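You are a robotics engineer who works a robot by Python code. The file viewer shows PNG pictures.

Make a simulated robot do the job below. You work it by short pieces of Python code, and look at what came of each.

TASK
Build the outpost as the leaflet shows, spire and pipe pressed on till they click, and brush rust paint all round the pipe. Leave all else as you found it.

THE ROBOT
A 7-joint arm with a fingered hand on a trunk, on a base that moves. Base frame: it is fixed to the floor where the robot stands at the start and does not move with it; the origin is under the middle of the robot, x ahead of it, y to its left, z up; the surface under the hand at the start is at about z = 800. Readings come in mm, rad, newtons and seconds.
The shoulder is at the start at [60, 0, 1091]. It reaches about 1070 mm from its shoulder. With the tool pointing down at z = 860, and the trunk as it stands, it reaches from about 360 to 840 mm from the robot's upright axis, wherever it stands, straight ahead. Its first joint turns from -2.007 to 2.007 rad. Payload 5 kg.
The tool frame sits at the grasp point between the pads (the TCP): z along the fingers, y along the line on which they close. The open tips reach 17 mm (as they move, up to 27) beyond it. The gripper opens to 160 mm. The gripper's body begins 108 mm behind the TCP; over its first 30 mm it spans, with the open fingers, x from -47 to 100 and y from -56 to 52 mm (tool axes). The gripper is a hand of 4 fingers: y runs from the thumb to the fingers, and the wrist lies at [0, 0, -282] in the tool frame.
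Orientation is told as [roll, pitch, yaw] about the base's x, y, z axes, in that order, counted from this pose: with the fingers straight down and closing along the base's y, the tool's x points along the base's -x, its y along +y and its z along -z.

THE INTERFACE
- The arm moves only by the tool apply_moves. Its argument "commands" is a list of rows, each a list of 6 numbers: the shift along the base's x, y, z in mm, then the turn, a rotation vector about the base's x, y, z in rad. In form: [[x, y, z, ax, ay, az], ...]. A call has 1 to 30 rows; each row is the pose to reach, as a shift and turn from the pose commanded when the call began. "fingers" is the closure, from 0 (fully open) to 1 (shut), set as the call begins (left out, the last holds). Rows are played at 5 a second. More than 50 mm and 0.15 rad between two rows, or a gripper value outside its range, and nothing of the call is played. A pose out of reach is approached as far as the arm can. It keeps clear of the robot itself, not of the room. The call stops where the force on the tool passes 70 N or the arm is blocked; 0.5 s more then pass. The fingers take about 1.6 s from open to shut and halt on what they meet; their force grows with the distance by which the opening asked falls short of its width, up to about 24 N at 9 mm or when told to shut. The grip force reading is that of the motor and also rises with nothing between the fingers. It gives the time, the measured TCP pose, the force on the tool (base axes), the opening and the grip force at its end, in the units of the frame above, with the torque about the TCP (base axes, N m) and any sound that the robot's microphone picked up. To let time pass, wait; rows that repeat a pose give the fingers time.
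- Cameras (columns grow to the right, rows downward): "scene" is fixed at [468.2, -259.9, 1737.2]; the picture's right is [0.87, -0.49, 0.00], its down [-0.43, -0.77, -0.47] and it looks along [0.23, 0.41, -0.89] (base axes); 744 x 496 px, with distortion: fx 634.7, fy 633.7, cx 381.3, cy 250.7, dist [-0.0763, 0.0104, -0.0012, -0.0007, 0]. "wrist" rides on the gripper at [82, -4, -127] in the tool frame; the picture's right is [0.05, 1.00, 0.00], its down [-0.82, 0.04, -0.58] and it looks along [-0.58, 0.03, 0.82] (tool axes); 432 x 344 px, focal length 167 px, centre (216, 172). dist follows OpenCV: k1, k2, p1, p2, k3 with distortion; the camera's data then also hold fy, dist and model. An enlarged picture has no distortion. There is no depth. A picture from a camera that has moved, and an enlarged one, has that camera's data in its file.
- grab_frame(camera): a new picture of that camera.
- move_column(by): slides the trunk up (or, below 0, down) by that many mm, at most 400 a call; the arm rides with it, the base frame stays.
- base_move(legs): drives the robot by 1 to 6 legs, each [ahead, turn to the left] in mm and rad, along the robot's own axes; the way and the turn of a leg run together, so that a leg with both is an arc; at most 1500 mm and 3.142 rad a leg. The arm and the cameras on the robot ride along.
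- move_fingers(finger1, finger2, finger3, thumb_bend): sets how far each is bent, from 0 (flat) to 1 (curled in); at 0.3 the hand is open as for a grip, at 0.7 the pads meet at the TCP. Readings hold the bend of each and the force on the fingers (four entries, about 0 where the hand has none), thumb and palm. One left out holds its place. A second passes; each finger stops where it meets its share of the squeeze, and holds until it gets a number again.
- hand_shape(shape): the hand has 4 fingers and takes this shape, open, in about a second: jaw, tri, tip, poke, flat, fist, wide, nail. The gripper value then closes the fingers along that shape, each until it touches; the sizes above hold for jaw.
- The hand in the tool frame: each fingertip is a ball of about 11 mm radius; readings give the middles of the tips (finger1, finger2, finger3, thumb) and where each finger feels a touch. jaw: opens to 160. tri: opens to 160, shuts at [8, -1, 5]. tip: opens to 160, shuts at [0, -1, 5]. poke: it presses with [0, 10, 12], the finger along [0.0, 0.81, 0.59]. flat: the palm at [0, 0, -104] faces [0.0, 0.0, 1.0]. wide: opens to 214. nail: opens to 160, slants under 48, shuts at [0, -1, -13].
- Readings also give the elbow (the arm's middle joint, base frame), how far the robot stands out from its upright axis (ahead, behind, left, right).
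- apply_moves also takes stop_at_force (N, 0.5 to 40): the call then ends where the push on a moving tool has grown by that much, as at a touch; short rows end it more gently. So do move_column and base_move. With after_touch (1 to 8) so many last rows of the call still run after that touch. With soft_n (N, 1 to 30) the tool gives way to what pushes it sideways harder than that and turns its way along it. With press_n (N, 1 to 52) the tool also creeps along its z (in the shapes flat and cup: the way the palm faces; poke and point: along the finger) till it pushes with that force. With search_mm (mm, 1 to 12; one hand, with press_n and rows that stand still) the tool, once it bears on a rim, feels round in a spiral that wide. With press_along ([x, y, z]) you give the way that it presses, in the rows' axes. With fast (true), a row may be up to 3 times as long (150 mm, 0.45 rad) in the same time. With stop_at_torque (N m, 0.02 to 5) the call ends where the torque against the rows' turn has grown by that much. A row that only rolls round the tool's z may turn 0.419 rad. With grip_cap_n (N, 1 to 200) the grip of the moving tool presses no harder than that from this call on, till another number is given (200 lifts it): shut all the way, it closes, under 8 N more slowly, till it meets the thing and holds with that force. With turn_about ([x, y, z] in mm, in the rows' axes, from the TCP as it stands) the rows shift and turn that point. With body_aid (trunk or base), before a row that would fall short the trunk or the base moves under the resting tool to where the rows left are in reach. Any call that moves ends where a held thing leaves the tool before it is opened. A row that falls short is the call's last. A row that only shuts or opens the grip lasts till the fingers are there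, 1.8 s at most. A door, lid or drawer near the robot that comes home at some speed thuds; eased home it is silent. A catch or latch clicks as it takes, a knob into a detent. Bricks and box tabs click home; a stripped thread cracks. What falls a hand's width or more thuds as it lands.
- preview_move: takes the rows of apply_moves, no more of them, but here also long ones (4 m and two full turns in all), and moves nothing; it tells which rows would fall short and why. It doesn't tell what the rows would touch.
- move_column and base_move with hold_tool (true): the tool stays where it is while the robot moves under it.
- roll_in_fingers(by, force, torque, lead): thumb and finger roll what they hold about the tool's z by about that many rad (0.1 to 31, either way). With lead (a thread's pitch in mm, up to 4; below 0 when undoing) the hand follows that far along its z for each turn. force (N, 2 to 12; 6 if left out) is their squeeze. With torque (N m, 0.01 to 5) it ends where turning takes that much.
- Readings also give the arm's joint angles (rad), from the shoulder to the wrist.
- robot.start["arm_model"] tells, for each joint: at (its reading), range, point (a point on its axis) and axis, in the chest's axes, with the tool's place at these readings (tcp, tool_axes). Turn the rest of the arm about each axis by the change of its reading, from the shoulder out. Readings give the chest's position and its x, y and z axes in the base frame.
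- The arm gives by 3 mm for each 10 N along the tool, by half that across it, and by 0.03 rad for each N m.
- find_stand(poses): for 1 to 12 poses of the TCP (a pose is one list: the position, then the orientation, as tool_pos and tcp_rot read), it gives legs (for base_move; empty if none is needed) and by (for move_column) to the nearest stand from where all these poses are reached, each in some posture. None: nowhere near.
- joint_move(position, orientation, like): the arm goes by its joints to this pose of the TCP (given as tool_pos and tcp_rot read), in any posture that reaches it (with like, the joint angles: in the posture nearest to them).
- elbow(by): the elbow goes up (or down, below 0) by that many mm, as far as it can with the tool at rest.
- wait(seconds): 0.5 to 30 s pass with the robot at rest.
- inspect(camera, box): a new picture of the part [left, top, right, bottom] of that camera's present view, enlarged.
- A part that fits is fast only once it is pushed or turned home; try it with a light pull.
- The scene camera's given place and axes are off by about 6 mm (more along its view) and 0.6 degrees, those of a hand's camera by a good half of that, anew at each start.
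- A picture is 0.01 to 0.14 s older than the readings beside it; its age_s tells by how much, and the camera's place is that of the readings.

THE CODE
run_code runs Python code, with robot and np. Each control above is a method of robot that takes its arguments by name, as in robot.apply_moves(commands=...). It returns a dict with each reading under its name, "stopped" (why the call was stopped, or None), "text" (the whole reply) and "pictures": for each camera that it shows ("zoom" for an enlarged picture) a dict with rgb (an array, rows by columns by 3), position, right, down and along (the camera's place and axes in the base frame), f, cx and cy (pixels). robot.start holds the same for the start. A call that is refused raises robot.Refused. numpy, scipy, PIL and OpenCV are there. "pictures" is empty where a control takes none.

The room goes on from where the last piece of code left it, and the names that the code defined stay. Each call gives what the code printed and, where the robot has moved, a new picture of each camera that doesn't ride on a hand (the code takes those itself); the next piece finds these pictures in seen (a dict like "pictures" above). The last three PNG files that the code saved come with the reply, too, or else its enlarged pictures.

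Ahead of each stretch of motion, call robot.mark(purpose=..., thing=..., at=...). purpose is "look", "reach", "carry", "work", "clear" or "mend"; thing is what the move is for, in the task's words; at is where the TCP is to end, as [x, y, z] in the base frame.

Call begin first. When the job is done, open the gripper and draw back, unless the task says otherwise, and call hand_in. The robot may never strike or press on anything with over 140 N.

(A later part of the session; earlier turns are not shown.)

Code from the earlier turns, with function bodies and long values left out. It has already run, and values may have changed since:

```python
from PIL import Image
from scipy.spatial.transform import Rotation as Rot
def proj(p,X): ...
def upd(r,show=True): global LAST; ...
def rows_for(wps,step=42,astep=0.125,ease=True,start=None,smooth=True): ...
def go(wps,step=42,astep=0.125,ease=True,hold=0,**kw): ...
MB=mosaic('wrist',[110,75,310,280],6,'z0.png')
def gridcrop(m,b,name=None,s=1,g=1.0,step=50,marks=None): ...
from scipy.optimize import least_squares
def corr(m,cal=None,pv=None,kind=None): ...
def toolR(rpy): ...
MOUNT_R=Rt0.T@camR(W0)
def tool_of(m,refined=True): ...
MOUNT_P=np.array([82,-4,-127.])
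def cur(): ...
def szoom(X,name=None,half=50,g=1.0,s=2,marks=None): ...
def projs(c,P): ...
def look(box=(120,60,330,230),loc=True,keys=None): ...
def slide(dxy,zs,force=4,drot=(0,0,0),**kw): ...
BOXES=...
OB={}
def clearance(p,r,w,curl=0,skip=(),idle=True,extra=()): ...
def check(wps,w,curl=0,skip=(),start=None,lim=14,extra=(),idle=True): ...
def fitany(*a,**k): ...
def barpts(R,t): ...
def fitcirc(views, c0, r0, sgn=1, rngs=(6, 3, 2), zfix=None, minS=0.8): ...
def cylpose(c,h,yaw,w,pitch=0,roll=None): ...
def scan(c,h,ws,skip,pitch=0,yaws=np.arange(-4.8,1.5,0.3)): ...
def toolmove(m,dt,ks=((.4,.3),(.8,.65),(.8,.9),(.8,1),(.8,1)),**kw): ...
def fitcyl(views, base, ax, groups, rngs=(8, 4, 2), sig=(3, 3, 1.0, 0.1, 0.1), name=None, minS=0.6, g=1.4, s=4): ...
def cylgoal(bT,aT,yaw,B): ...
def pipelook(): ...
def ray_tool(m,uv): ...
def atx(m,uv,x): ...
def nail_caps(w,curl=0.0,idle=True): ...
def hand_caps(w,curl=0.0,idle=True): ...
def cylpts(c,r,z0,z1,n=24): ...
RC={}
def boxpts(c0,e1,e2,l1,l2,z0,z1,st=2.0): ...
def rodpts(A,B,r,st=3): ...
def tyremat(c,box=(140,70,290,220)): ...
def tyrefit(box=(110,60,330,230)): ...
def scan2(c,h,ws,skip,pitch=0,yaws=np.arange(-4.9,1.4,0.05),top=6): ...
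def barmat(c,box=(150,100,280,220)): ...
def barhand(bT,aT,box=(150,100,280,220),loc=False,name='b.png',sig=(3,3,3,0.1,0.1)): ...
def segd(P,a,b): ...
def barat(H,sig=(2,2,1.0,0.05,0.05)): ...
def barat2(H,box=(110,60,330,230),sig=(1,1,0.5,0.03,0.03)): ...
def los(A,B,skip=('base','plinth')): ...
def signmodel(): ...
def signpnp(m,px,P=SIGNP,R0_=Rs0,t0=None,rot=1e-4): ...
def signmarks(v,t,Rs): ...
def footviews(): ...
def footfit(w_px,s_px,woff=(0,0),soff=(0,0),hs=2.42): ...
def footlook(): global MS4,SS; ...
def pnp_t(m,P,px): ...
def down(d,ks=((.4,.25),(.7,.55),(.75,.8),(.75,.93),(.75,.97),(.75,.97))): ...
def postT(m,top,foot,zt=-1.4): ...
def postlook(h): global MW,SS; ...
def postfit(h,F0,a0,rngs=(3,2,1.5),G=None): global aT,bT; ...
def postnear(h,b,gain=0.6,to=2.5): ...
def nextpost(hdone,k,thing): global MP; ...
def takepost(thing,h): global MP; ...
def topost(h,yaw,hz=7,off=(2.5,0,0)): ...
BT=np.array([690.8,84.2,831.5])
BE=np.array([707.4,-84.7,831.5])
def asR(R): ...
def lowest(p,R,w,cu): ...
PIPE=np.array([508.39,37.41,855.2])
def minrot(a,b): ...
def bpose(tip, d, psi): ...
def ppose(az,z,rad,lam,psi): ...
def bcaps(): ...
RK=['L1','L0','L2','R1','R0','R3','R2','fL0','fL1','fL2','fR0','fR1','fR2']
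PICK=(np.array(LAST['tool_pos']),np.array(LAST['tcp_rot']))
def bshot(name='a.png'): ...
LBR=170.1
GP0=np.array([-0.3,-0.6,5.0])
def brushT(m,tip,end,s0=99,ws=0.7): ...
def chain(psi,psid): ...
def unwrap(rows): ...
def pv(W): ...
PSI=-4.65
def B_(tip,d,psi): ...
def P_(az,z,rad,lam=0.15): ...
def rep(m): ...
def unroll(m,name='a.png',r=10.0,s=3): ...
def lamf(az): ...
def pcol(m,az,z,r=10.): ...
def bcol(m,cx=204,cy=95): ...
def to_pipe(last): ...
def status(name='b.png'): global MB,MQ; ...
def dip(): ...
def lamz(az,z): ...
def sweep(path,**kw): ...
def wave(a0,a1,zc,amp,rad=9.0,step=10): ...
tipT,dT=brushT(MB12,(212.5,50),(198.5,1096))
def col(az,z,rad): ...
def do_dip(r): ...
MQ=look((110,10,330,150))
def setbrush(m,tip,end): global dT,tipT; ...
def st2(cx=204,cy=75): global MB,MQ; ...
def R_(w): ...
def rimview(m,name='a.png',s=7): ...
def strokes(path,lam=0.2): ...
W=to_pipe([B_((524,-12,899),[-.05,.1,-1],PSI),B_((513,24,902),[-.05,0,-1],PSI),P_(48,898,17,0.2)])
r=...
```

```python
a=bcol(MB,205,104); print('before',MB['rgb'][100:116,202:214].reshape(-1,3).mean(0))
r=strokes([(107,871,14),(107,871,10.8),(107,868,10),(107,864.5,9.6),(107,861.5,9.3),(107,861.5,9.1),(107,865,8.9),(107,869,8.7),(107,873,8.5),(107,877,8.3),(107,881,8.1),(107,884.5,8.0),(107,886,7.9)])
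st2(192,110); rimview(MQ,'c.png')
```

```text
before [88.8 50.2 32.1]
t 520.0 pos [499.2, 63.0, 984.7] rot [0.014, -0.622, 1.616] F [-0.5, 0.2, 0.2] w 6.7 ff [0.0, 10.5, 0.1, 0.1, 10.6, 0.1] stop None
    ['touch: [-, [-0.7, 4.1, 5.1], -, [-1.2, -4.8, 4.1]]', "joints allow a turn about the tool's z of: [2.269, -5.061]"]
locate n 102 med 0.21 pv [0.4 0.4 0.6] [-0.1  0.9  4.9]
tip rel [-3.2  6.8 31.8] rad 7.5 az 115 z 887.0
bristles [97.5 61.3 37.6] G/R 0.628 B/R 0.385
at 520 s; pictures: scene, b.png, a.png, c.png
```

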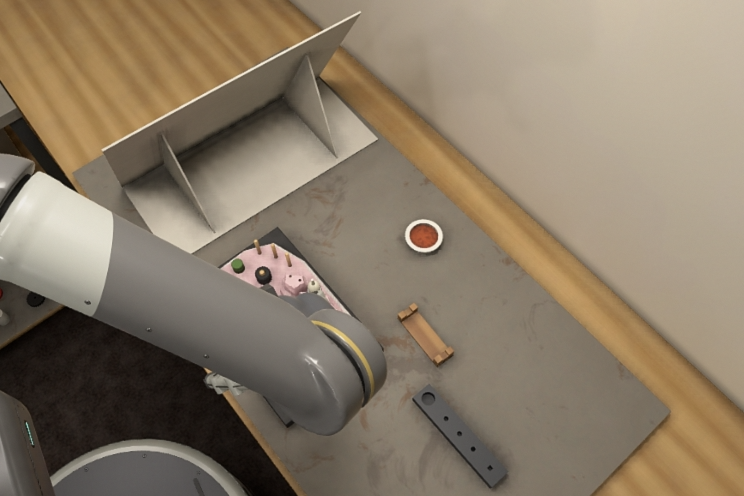

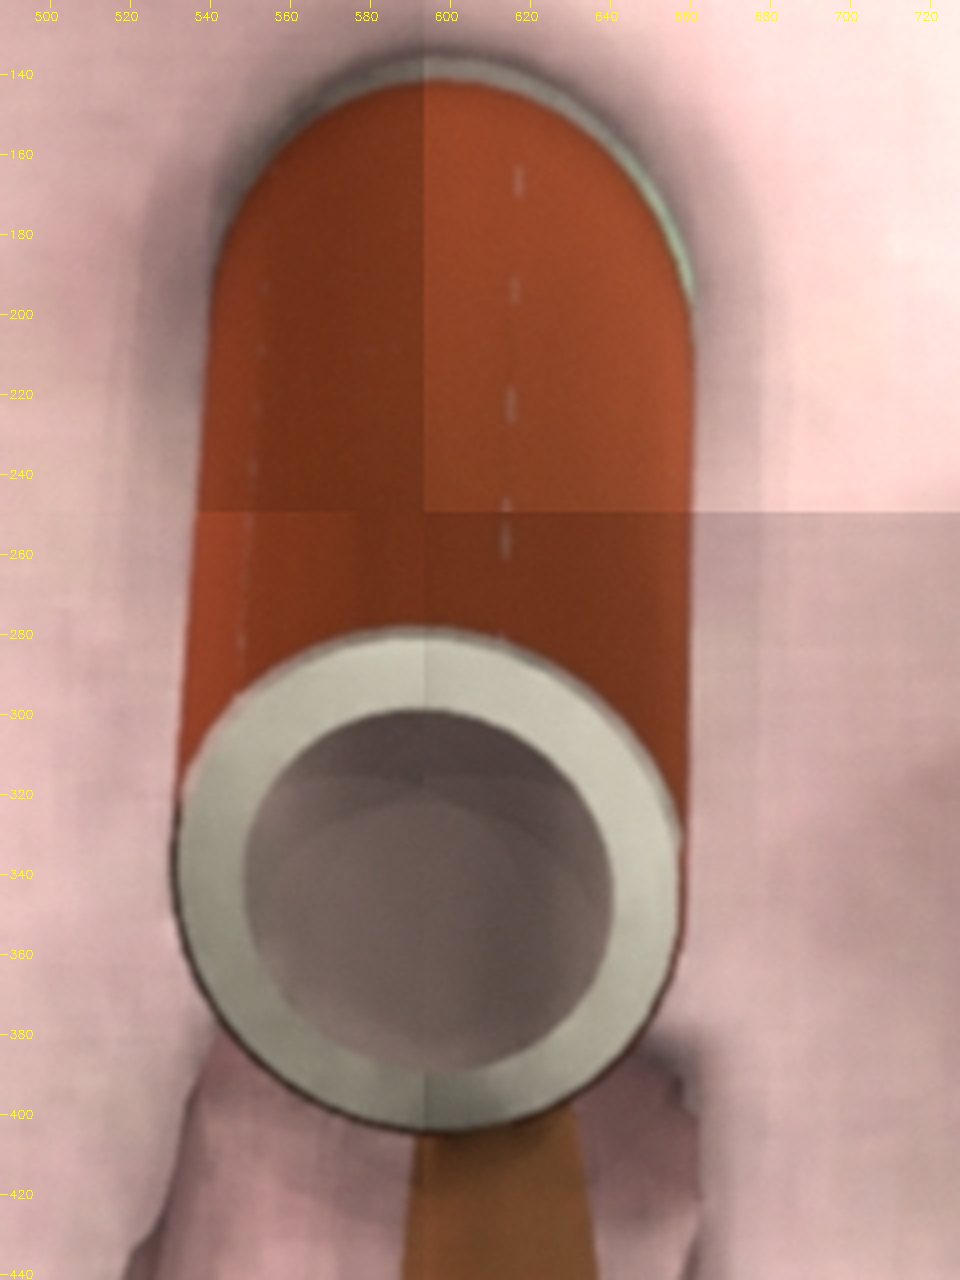

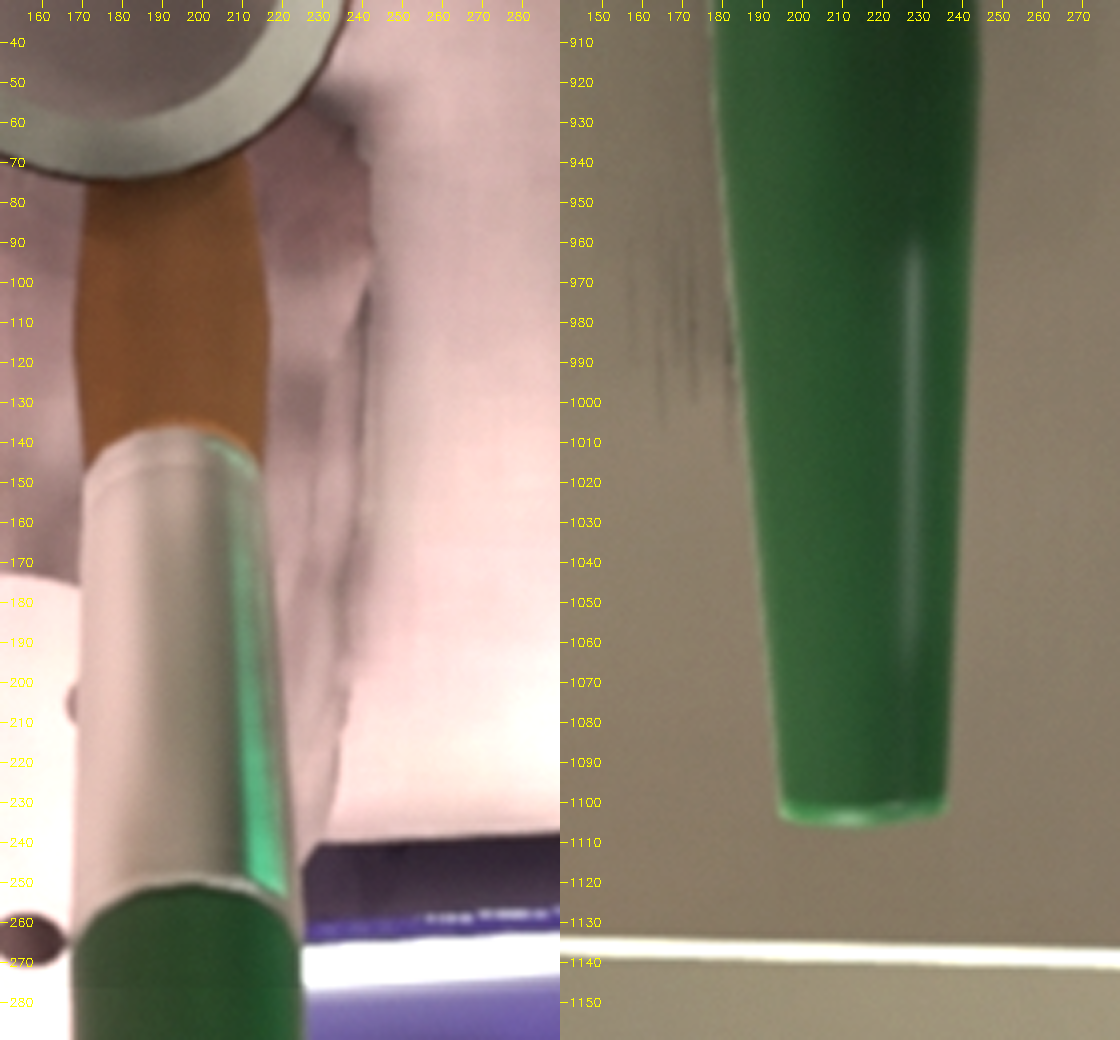

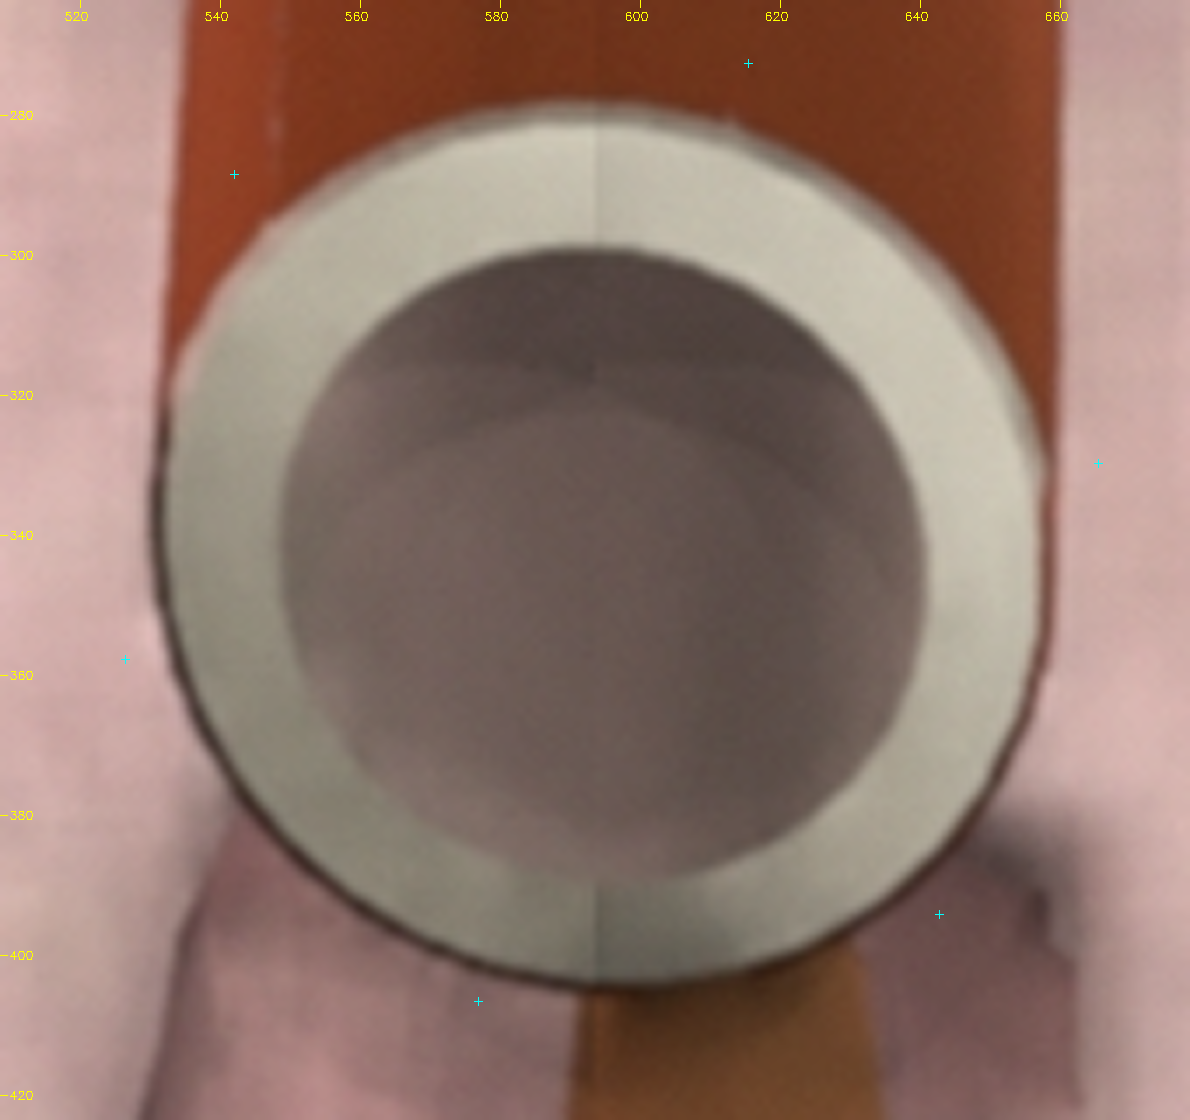

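```python
print(BOXES); print(PICK)
ALLOB=np.vstack([v for k,v in OB.items() if k in('tower','slab','rockD','rockA','rockC','rockB','sign','dowels','barrier')])
def segdist(P,a,b):
    t=np.clip((P-a)@(b-a)/((b-a)@(b-a)),0,1); return np.linalg.norm(P-a-t[:,None]*(b-a),axis=1)
TG=[(PIPE+[10.5*np.cos(np.radians(a)),10.5*np.sin(np.radians(a)),z],np.array([np.cos(np.radians(a)),np.sin(np.radians(a)),0])) for a in(55,95) for z in(6,14)]
caps=hand_caps(6,1.65,True)+bcaps()
res=[]
for psi in np.arange(-3.6,-1.9,0.2):
  for pit in(-0.3,-0.1,0.1,0.3):
    R=toolR((0,pit,psi))
    for x in range(520,661,20):
      for y in range(20,161,20):
        for z in(1060,1090):
          p=np.array([x,y,z],float); cp=p+R@MOUNT_P; CR=R@MOUNT_R; ok=True; inc=1
          for X,n in TG:
            v=(X-cp)@CR; u=216+167*v[0]/v[2]; w=172+167*v[1]/v[2]; d=(cp-X)/np.linalg.norm(cp-X); inc=min(inc,d@n)
            if v[2]<0 or not(15<u<417 and 15<w<330) or inc<0.2: ok=False;break
          if not ok: continue
          for X,n in TG:
            S=((cp+(X-cp)*np.linspace(0.05,1,60)[:,None])-p)@R
            if min(segdist(S,a,b).min()-rad for _,a,b,rad in caps)<8 or segdist(ALLOB,X,cp).min()<3: ok=False;break
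          if not ok: continue
          L=np.linalg.norm(p-[499,63,985])+np.linalg.norm(p-[701,-18,880])
          res.append((round(L),x,y,z,round(psi,2),pit,round(inc,2)))
res.sort(); print(len(res))
for q in res[:25]:
    c=clearance(np.array(q[1:4],float),asR(toolR((0,q[5],q[4]))),6,1.65,('brush',),True,bcaps()); k=min(c,key=lambda n:c[n][0]); print(q,k,round(c[k][0]),c[k][1])
```

```text
[('body', array([ -50.,  -56., -167.]), array([  50.,   52., -104.])), ('cam', array([  50.,  -22., -160.]), array([ 100.,   14., -110.]))]
(array([701.1, -18.1, 835.1]), array([ 0.1,  0.8, -1.4]))
309
(335, 560, 40, 1060, np.float64(-2.2), -0.3, np.float64(0.23)) tower 1 bristle
(335, 560, 40, 1060, np.float64(-2.0), -0.3, np.float64(0.28)) tower -3 bristle
(335, 560, 40, 1060, np.float64(-2.0), -0.1, np.float64(0.21)) tower 4 ferrule
(337, 580, 40, 1060, np.float64(-2.0), -0.3, np.float64(0.27)) tower 12 bristle
(337, 580, 40, 1060, np.float64(-2.0), -0.1, np.float64(0.2)) tower 21 ferrule
(338, 560, 20, 1060, np.float64(-2.0), -0.3, np.float64(0.22)) tower 11 bristle
(338, 560, 60, 1060, np.float64(-2.0), -0.3, np.float64(0.33)) tower 1 ferrule
(338, 560, 60, 1060, np.float64(-2.0), -0.1, np.float64(0.27)) tower 16 ferrule
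(339, 580, 20, 1060, np.float64(-2.0), -0.3, np.float64(0.21)) tower 21 bristle
(340, 540, 20, 1060, np.float64(-2.0), -0.3, np.float64(0.23)) tower 16 bristle
(341, 580, 60, 1060, np.float64(-2.2), -0.1, np.float64(0.23)) tower 31 handle
(341, 580, 60, 1060, np.float64(-2.0), -0.3, np.float64(0.32)) tower 15 bristle
(341, 580, 60, 1060, np.float64(-2.0), -0.1, np.float64(0.26)) tower 26 ferrule
(350, 580, 80, 1060, np.float64(-2.2), -0.1, np.float64(0.28)) tower 38 handle
(350, 580, 80, 1060, np.float64(-2.0), -0.3, np.float64(0.37)) tower 25 handle
(350, 580, 80, 1060, np.float64(-2.0), -0.1, np.float64(0.31)) tower 36 handle
(353, 520, 80, 1060, np.float64(-2.6), -0.3, np.float64(0.26)) tower 14 bristle
(355, 600, 80, 1060, np.float64(-2.0), -0.3, np.float64(0.36)) tower 39 handle
(355, 600, 80, 1060, np.float64(-2.0), -0.1, np.float64(0.3)) tower 49 handle
(362, 540, 100, 1060, np.float64(-2.8), -0.1, np.float64(0.22)) tower 31 handle
(362, 540, 100, 1060, np.float64(-2.6), -0.1, np.float64(0.27)) tower 36 handle
(363, 580, 100, 1060, np.float64(-2.0), -0.3, np.float64(0.42)) tower 39 handle
(363, 580, 100, 1060, np.float64(-2.0), -0.1, np.float64(0.36)) tower 49 handle
(367, 520, 100, 1060, np.float64(-2.8), -0.3, np.float64(0.25)) tower 24 bristle
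(367, 520, 100, 1060, np.float64(-2.8), -0.1, np.float64(0.23)) tower 29 bristle
at 520 s; pictures: none, as the robot has not moved
```

```python
p,r0=cur()
W=[(p+[-1,5,14],r0),(p+[0,5,50],r0),((510,62,1082),(0,-0.42,-4.35)),((530,62,1100),(0,-0.2,-3.6)),((555,70,1097),(0,-0.1,-2.85)),((578,78,1082),(0,-0.1,-2.1))]
check(W,6,1.65,skip=('brush',),extra=bcaps(),lim=40); print(pv(W+[((650,40,1010),(0.05,0.3,-1.7)),((701,-18,900),(0.123,0.779,-1.39))]))
rows=unwrap(rows_for(W,36,0.125)); print(len(rows))
```

```text
clear: {'pipe': (4.6, 'bristle', [498, 63, 993]), 'rockC': (28.9, 'bristle', [498, 63, 993]), 'barrier': (32.1, 'bristle', [498, 63, 993]), 'sign': (32.7, 'bristle', [498, 63, 993]), 'base': (38.3, 'bristle', [498, 63, 993]), 'tower': (38.7, 'thmid', [498, 63, 993])}
every row is in reach
24
at 520 s; pictures: scene
```

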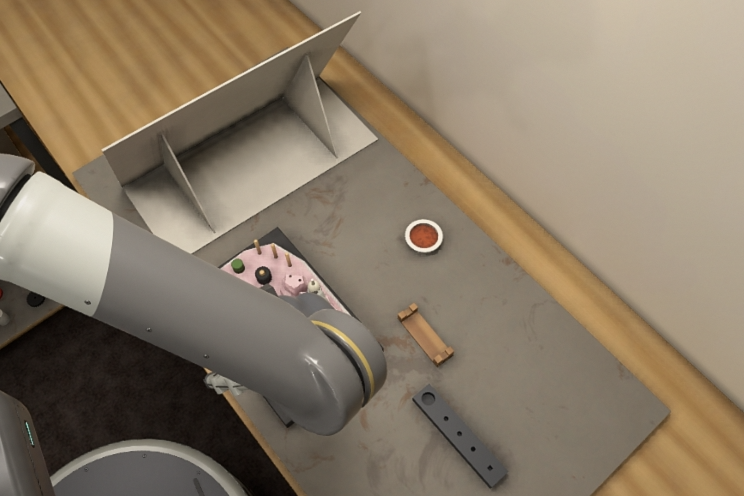

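```python
robot.mark(purpose='carry',thing='brush back to its rest',at=[578,78,1082])
r=upd(robot.apply_moves(commands=rows))
m=robot.grab_frame(camera='wrist')['pictures']['wrist']; u,v=proj(m,PIPE+[0,0,17]); print(u,v)
MF=look((int(max(0,u-90)),int(max(0,v-70)),int(min(432,u+90)),int(min(344,v+70))))
Image.fromarray(MF['rgb']).save('b.png')
u,v=proj(corr(MF),PIPE+[0,0,17]); gridcrop(MF,(u-70,v-70,u+70,v+70),'a.png',7,1.3,20)
_=unroll(MF,'c.png')
```

```text
t 525.0 pos [580.5, 80.3, 1082.1] rot [0.002, -0.106, -2.105] F [-1.2, 0.6, -0.7] w 6.7 ff [0.0, 10.6, 0.0, 0.0, 10.6, 0.0] stop None
    ['touch: [-, [-0.2, 3.9, 4.9], -, [0.1, -5.0, 3.9]]', "joints allow a turn about the tool's z of: [4.363, -3.316]"]
195.5574284835023 128.8464661103809
locate n 24 med 0.09 pv [ 0.  -0.3 -0. ] [-1.  -0.1  3. ]
at 525 s; pictures: scene, b.png, a.png, c.png
```

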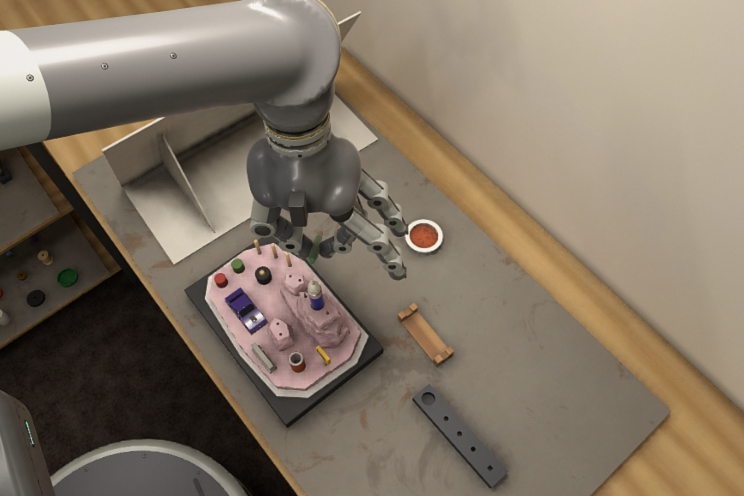

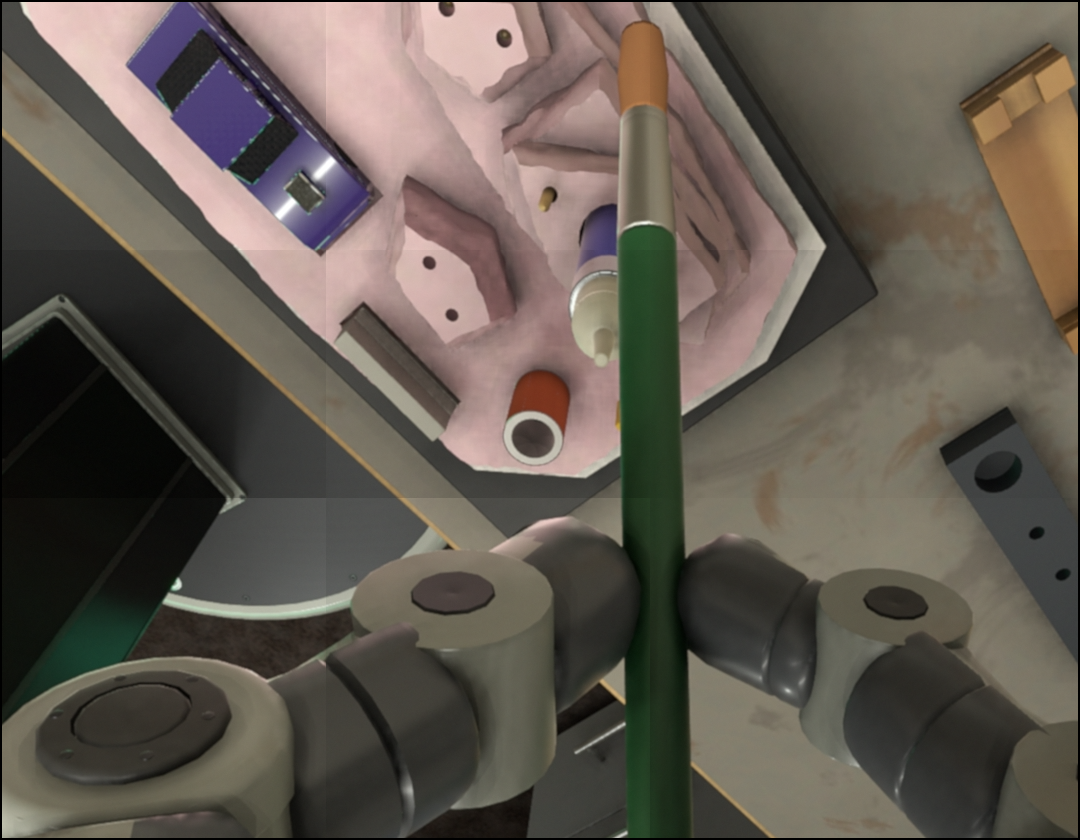

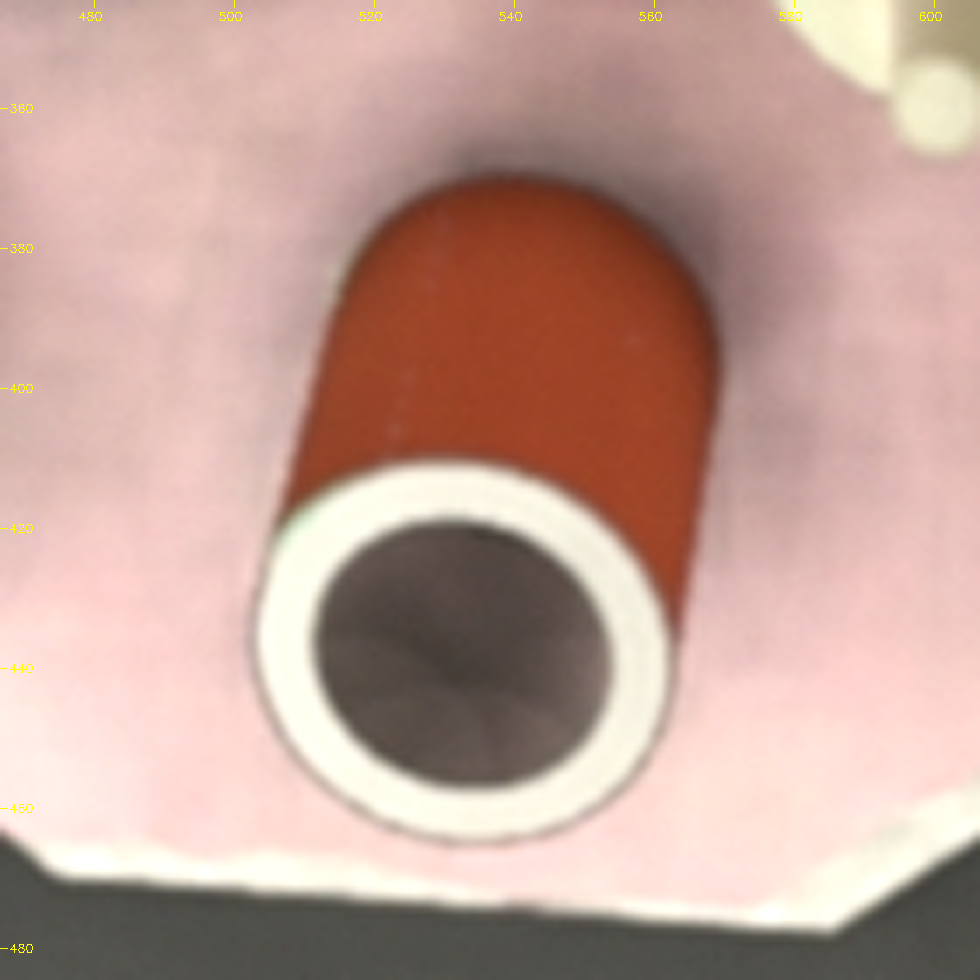

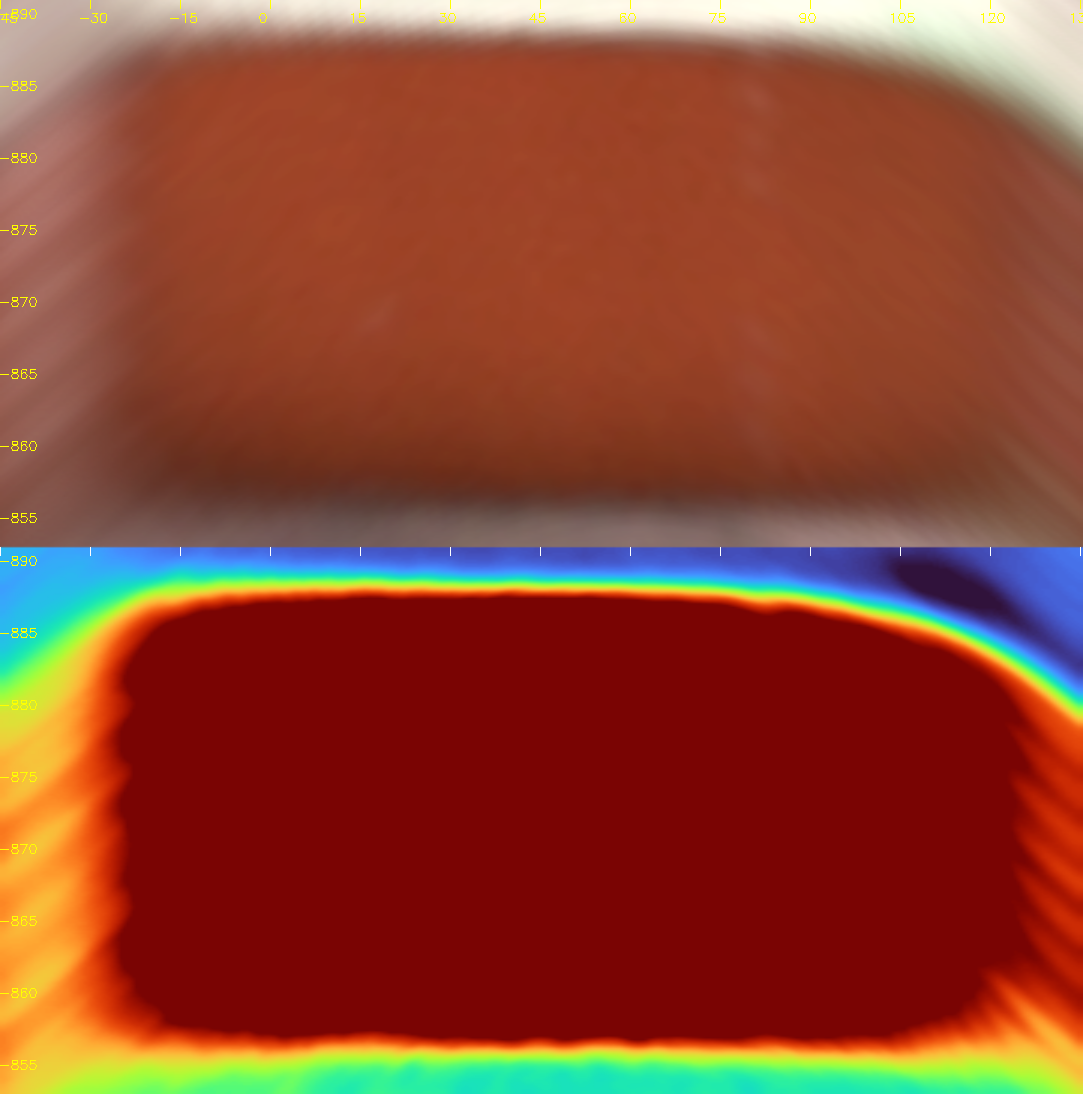

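```python
MB=bshot('a.png')
print(RK); print(RC if not isinstance(RC,dict) else {k:np.round(v,1).tolist() for k,v in RC.items()}); print(BT,BE,GP0,LBR)
SR=szoom((699,0,825),'b.png',42,1.2,1.5,marks=[RC[k] for k in RK] if isinstance(RC,dict) else RC)
```

```text
['L1', 'L0', 'L2', 'R1', 'R0', 'R3', 'R2', 'fL0', 'fL1', 'fL2', 'fR0', 'fR1', 'fR2']
{'R0': [710.5, 50.4, 830.2], 'R1': [700.6, 49.6, 830.5], 'R2': [701.6, 39.7, 830.6], 'R3': [711.5, 40.7, 830.4], 'L1': [678.9, 47.4, 829.9], 'L2': [679.8, 37.7, 830.3], 'L0': [688.8, 48.2, 830.1], 'fL0': [686.6, -40.5, 830.3], 'fL1': [696.9, -39.4, 830.3], 'fL2': [687.3, -50.3, 830.3], 'fR0': [708.1, -38.4, 830.3], 'fR1': [718.2, -37.6, 830.3], 'fR2': [719.3, -47.3, 830.3]}
[690.8  84.2 831.5] [707.4 -84.7 831.5] [-0.3 -0.6  5. ] 170.1
at 525 s; pictures: a.png, b.png
```

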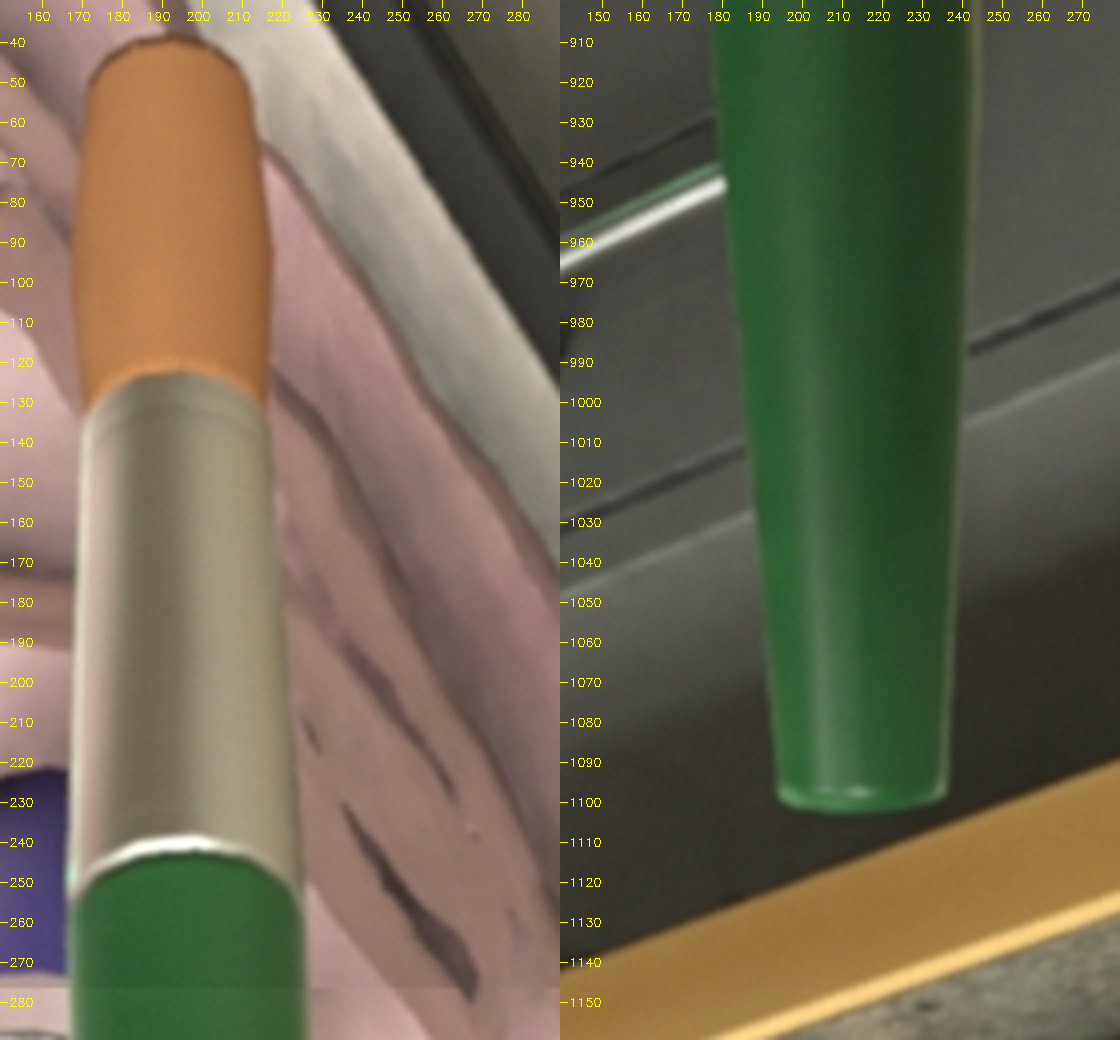

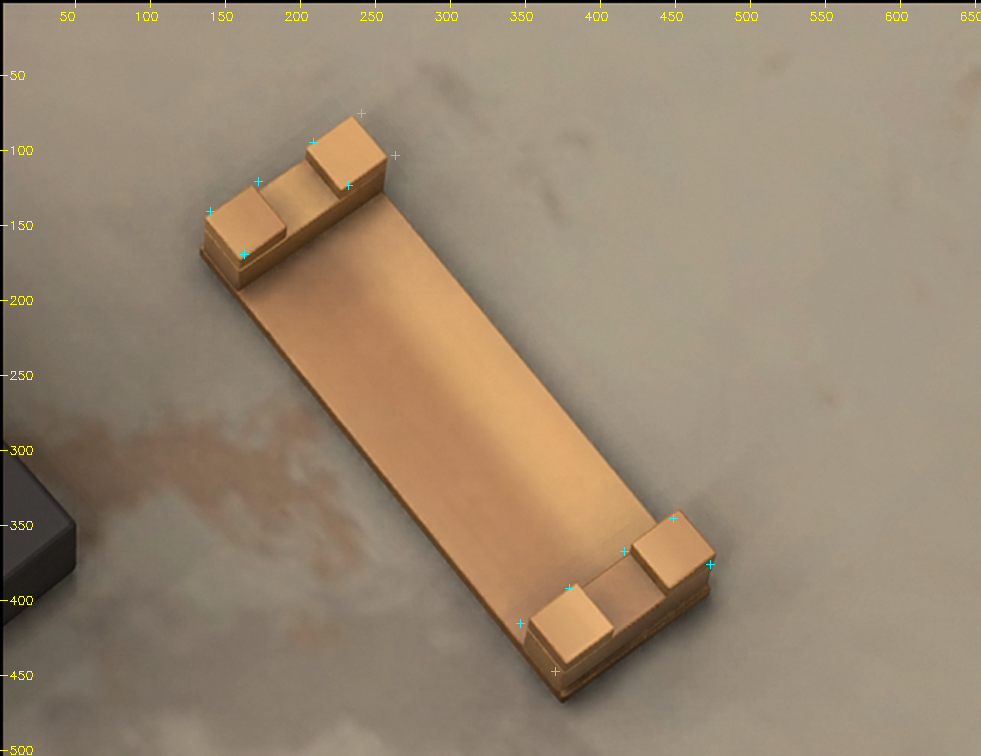

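```python
px=dict(R0=(352,116),R1=(306,148),R2=(342,190),R3=(387,156),L1=(205,217),L2=(241,260),L0=(251,185),fL0=(527,619),fL1=(576,584),fL2=(566,664),fR0=(631,546),fR1=(679,510),fR2=(715,553))
K=list(px); P=np.array([RC[k] for k in K]); U=np.array([px[k] for k in K])/1.5; c=corr(SR); c0=P.mean(0)
def tf(x,P): return (P-c0)@Rot.from_rotvec([0,0,x[2]]).as_matrix().T+c0+[x[0],x[1],0]
s=least_squares(lambda x:(projs(c,tf(x,P))-U).ravel(),np.zeros(3)); print(np.round(s.x,4).tolist(),np.sqrt(np.mean(s.fun**2)))
RC2={k:tf(s.x,np.array([RC[k]]))[0] for k in RC}
N1=(RC2['L0']+RC2['R1'])/2; N2=(RC2['fL1']+RC2['fR0'])/2; print(N1,N2)
ax=(N1-N2); ax[2]=0; ax/=np.linalg.norm(ax); mid=tf(s.x,np.array([(np.array(BT)+BE)/2]))[0]
mid[:2]=(N2+ax*((mid-N2)@ax))[:2]; print(mid,ax.tolist())
setbrush(MB,(191.5,51),(215,1099))
def place_pose(dz,off=(0,0,0)):
    R=toolR(PICK[1]); R=minrot(R@dT,ax)@R
    tip=mid+ax*LBR/2+[0,0,dz]+off
    return tip-R@tipT,asR(R)
pp=place_pose(0); print(pp[0],np.round(pp[1].as_euler('xyz'),3).tolist())
print(clearance(pp[0],pp[1],6,1.65,('brush',),True))
W=[((650,35,1020),(0.05,0.3,-1.72)),(place_pose(90)[0],place_pose(0)[1]*Rot.from_rotvec([0,0,0])),place_pose(22)]
check(W,6,1.65,skip=('brush',),extra=bcaps(),lim=40); print(pv(W))
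```

```text
[0.0113, 0.0064, 0.0338] 0.8365951600096729
[693.2  48.8 830.3] [704.  -38.8 830.3]
[699.2  -0.2 831.5] [-0.12209659314118028, 0.9925182224741858, 0.0]
tip [71.03, -6.83, 73.42] dir [0.7205, -0.0606, 0.6908] res [-0.02, 0.02, 0.05] s 99.0
[701.6 -15.9 833.7] [0.122, 0.766, -1.424]
{'tower': (np.float64(138.85893843853), 'cam'), 'slab': (np.float64(98.23420784105689), 'thmid'), 'rockD': (np.float64(104.44661002719664), 'thprox'), 'rockA': (np.float64(116.02333384734624), 'thprox'), 'dowels': (np.float64(131.46545765994009), 'thprox'), 'base': (np.float64(55.954241599740925), 'thmid'), 'plinth': (np.float64(42.20395095561897), 'thmid'), 'sign': (np.float64(101.29935854922901), 'thprox'), 'rack': (np.float64(23.60627552133218), 'thmid'), 'pipe': (np.float64(139.02556779635526), 'thprox'), 'dish': (np.float64(94.2898458984223), 'idle30'), 'rockB': (np.float64(177.69801625688297), 'thtip'), 'rockC': (np.float64(160.54817536954087), 'thprox'), 'rest': (np.float64(-1.0144074216200758), 'thnail')}
clear: {'rest': (17.9, 'handle', [702, -16, 856])}
every row is in reach
at 525 s; pictures: scene
```

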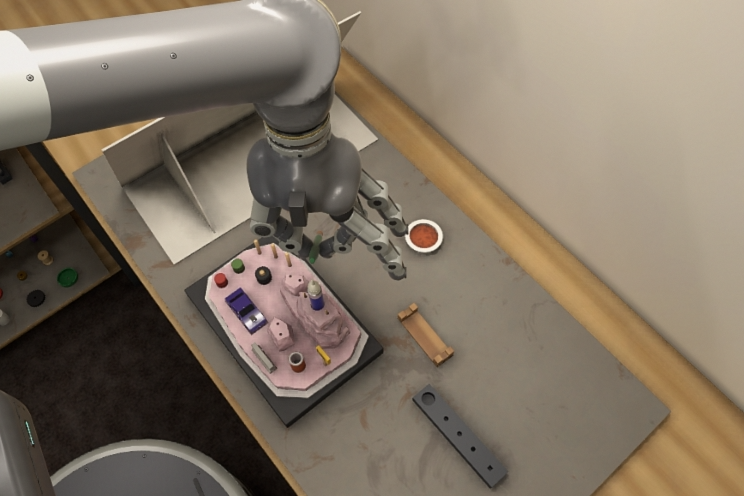

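```python
W=[((650,35,1020),(0.05,0.3,-1.72)),((697,-10,925),(0.11,0.68,-1.47)),place_pose(45),place_pose(20)]
check(W,6,1.65,skip=('brush',),extra=bcaps(),lim=40)
robot.mark(purpose='carry',thing='brush back to its rest',at=[float(x) for x in W[-1][0]])
r=go(W,step=34)
MR=look((150,55,290,260),loc=False)
gridcrop(MR,(150,0,700,1230),'a.png',1,1.1,50,marks=[proj(corr(MR),RC2[k]) for k in RC2])
```

```text
clear: {'rest': (15.9, 'handle', [702, -16, 854]), 'rack': (38.8, 'thmid', [702, -16, 854])}
t 527.9 pos [703.4, -15.6, 855.6] rot [0.129, 0.77, -1.414] F [-0.7, 0.3, -0.4] w 6.7 ff [0.0, 10.6, 0.0, 0.0, 10.6, 0.0] stop None
    ['touch: [-, [-0.1, 3.9, 5.0], -, [-0.2, -5.7, 4.3]]', "joints allow a turn about the tool's z of: [5.236, -2.443]"]
at 528 s; pictures: scene, a.png
```

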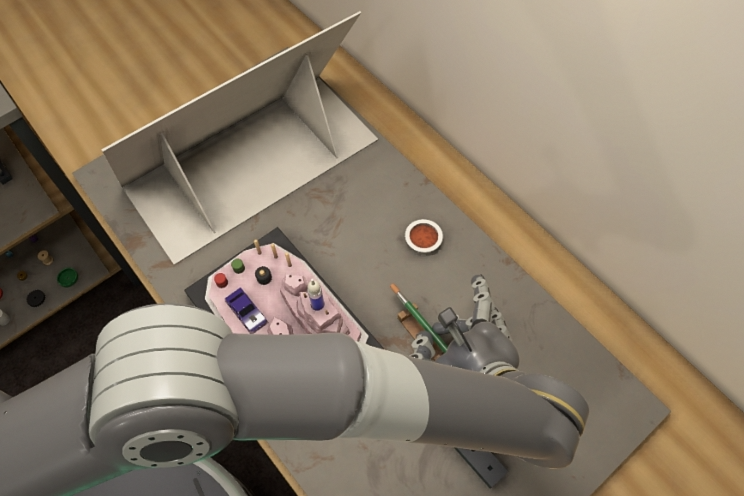

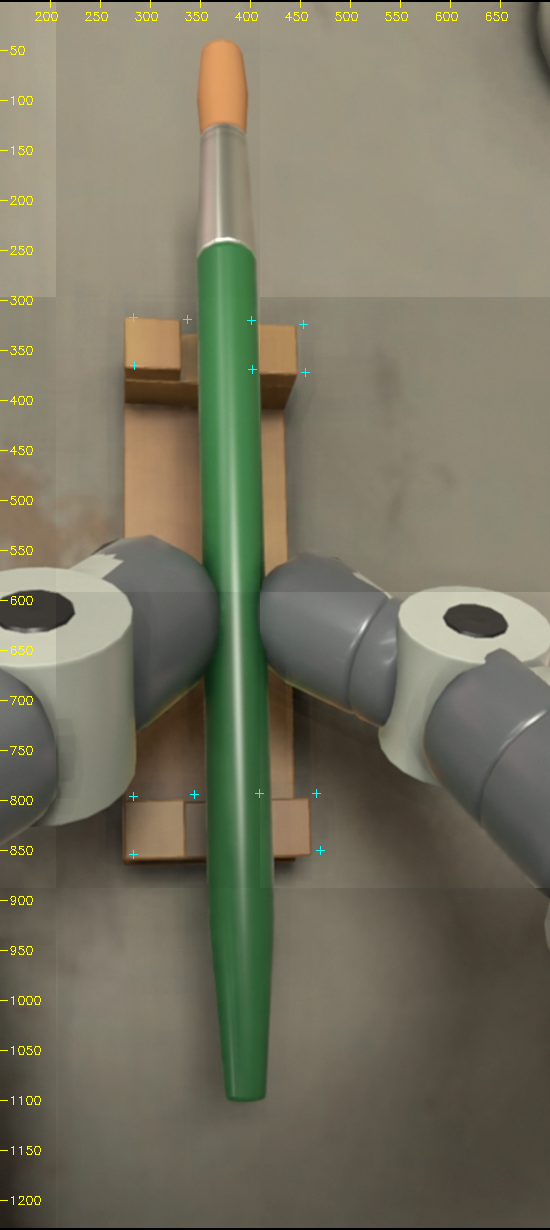

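```python
gridcrop(MR,(260,300,470,410),'a.png',5,1.2,10)
gridcrop(MR,(260,780,480,880),'b.png',5,1.2,10)
MB=bshot('c.png')
```

```text
at 528 s; pictures: a.png, b.png, c.png
```

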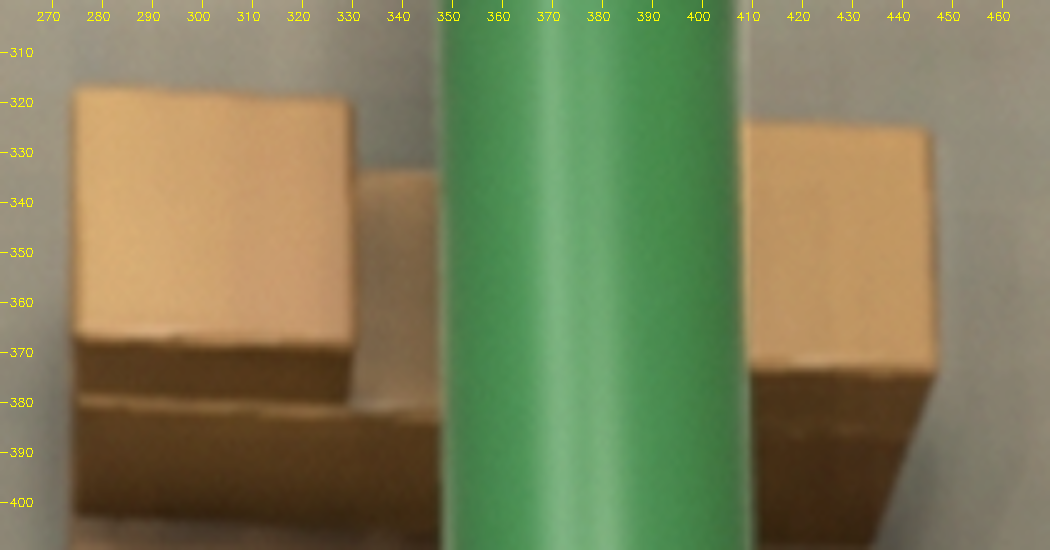

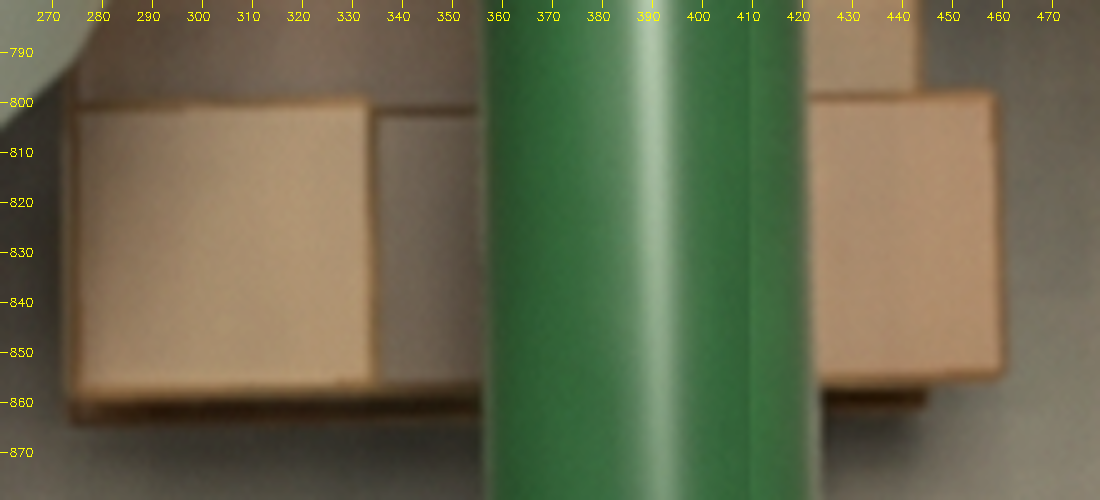

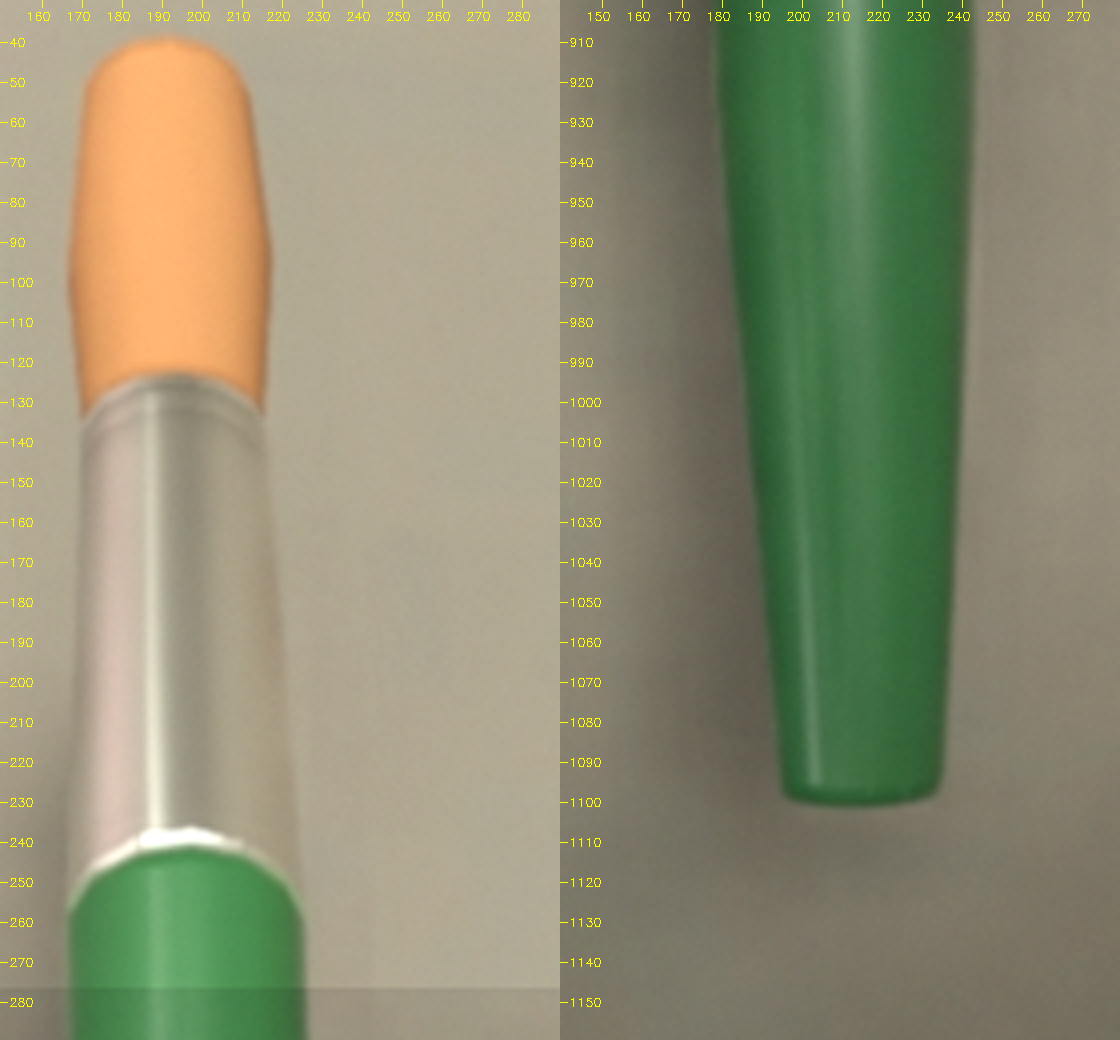

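```python
px=dict(L1=(274.2,316.5),L0=(330,319),L2=(274.2,367),R0=(446.5,325.5),R3=(447.5,374),fL0=(275,800.5),fL1=(334.5,799),fL2=(275,858.5),fR1=(459.5,797.3),fR2=(461,855.5))
K=list(px); P=np.array([RC2[k] for k in K]); U=np.array([px[k] for k in K]); c=corr(MR); c0=P.mean(0)
def tf3(x,P): return (P-c0)@Rot.from_rotvec([0,0,x[3]]).as_matrix().T+c0+x[:3]
s=least_squares(lambda x:np.r_[(projs(c,tf3(x,P))-U).ravel(),x[2]/2],np.zeros(4)); print(np.round(s.x,4).tolist(),np.sqrt(np.mean(s.fun**2)))
n1=tf3(s.x,np.array([(RC2['L1']+RC2['R0']+RC2['L2']+RC2['R3'])/4]))[0]; n2=tf3(s.x,np.array([(RC2['fL0']+RC2['fR1']+RC2['fL2']+RC2['fR2'])/4]))[0]
tT,dd=brushT(MB,(191,51.5),(215,1098.5)); p,R=tool_of(MR); T=p+R@tT; D=R@dd; print('tip',T,'dir',np.round(D,4).tolist())
for n in(n1,n2):
    q=T+D*((n[1]-T[1])/D[1]); print('notch',n,'brush',q,'off',q-n)
print('mid',T-D*85,(n1+n2)/2)
# direct from the handle's edges
for (u,v) in((378.2,345),(389.2,828)):
    o,d=ray_tool(MR,(u,v)); o=p+R@o; d=R@d; q=T+D*((o[1]+d[1]*165-T[1])/D[1]); X=o+d*((q[2]-o[2])/d[2]); print(X)
```

```text
[-1.4103, -1.0498, 1.0194, -0.0] 0.8590903153204709
tip [70.95, -6.92, 73.61] dir [0.7193, -0.0611, 0.6921] res [-0.06, 0.07, 0.17] s 99.1
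tip [687.4  84.8 852.4] dir [-0.1277, 0.9918, 0.0047]
notch [692.5  42.9 831.2] brush [692.8  42.9 852.2] off [ 0.3  0.  20.9]
notch [703.1 -44.8 831.3] brush [704.1 -44.8 851.7] off [ 1.   0.  20.4]
mid [698.2   0.5 851.9] [697.8  -1.  831.3]
[694.3  31.7 852.1]
[704.2 -45.4 851.7]
at 528 s; pictures: none, as the robot has not moved
```

```python
p=np.array(r['tool_pos'])
robot.mark(purpose='carry',thing='brush back to its rest',at=[float(p[0]-1),float(p[1]-1),float(p[2]-20.5)])
r=slide((-1.0,-1.0),[5,10,14,17,19,20.5,21.5],force=2,drot=(0,0,-0.006))
MR2=look((150,55,290,260),loc=False)
gridcrop(MR2,(150,0,700,1230),'a.png',1,1.1,50)
Image.fromarray(np.vstack([gridcrop(MR2,(260,240,490,370),None,4,1.2,10),gridcrop(MR2,(260,770,490,900),None,4,1.2,10)])).save('b.png')
```

```text
t 529.6 pos [699.3, -17.3, 836.8] rot [0.128, 0.764, -1.422] F [-0.8, 0.8, 1.9] w 6.7 ff [0.0, 10.6, 1.4, 0.0, 10.7, 0.1] stop stopped in row 6: the force on the tool changed by as much as was asked; the commanded pose now lies on the row's line, as far along as the tool got
    ['touch: [-, [-0.5, 3.7, 5.0], [-36.5, 95.2, 11.3], [0.0, -5.1, 4.3]]', "joints allow a turn about the tool's z of: [5.236, -2.443]", "stopped in row 6: the force on the tool changed by as much as was asked; the commanded pose now lies on the row's line, as far along as the tool got"]
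at 530 s; pictures: scene, a.png, b.png
```

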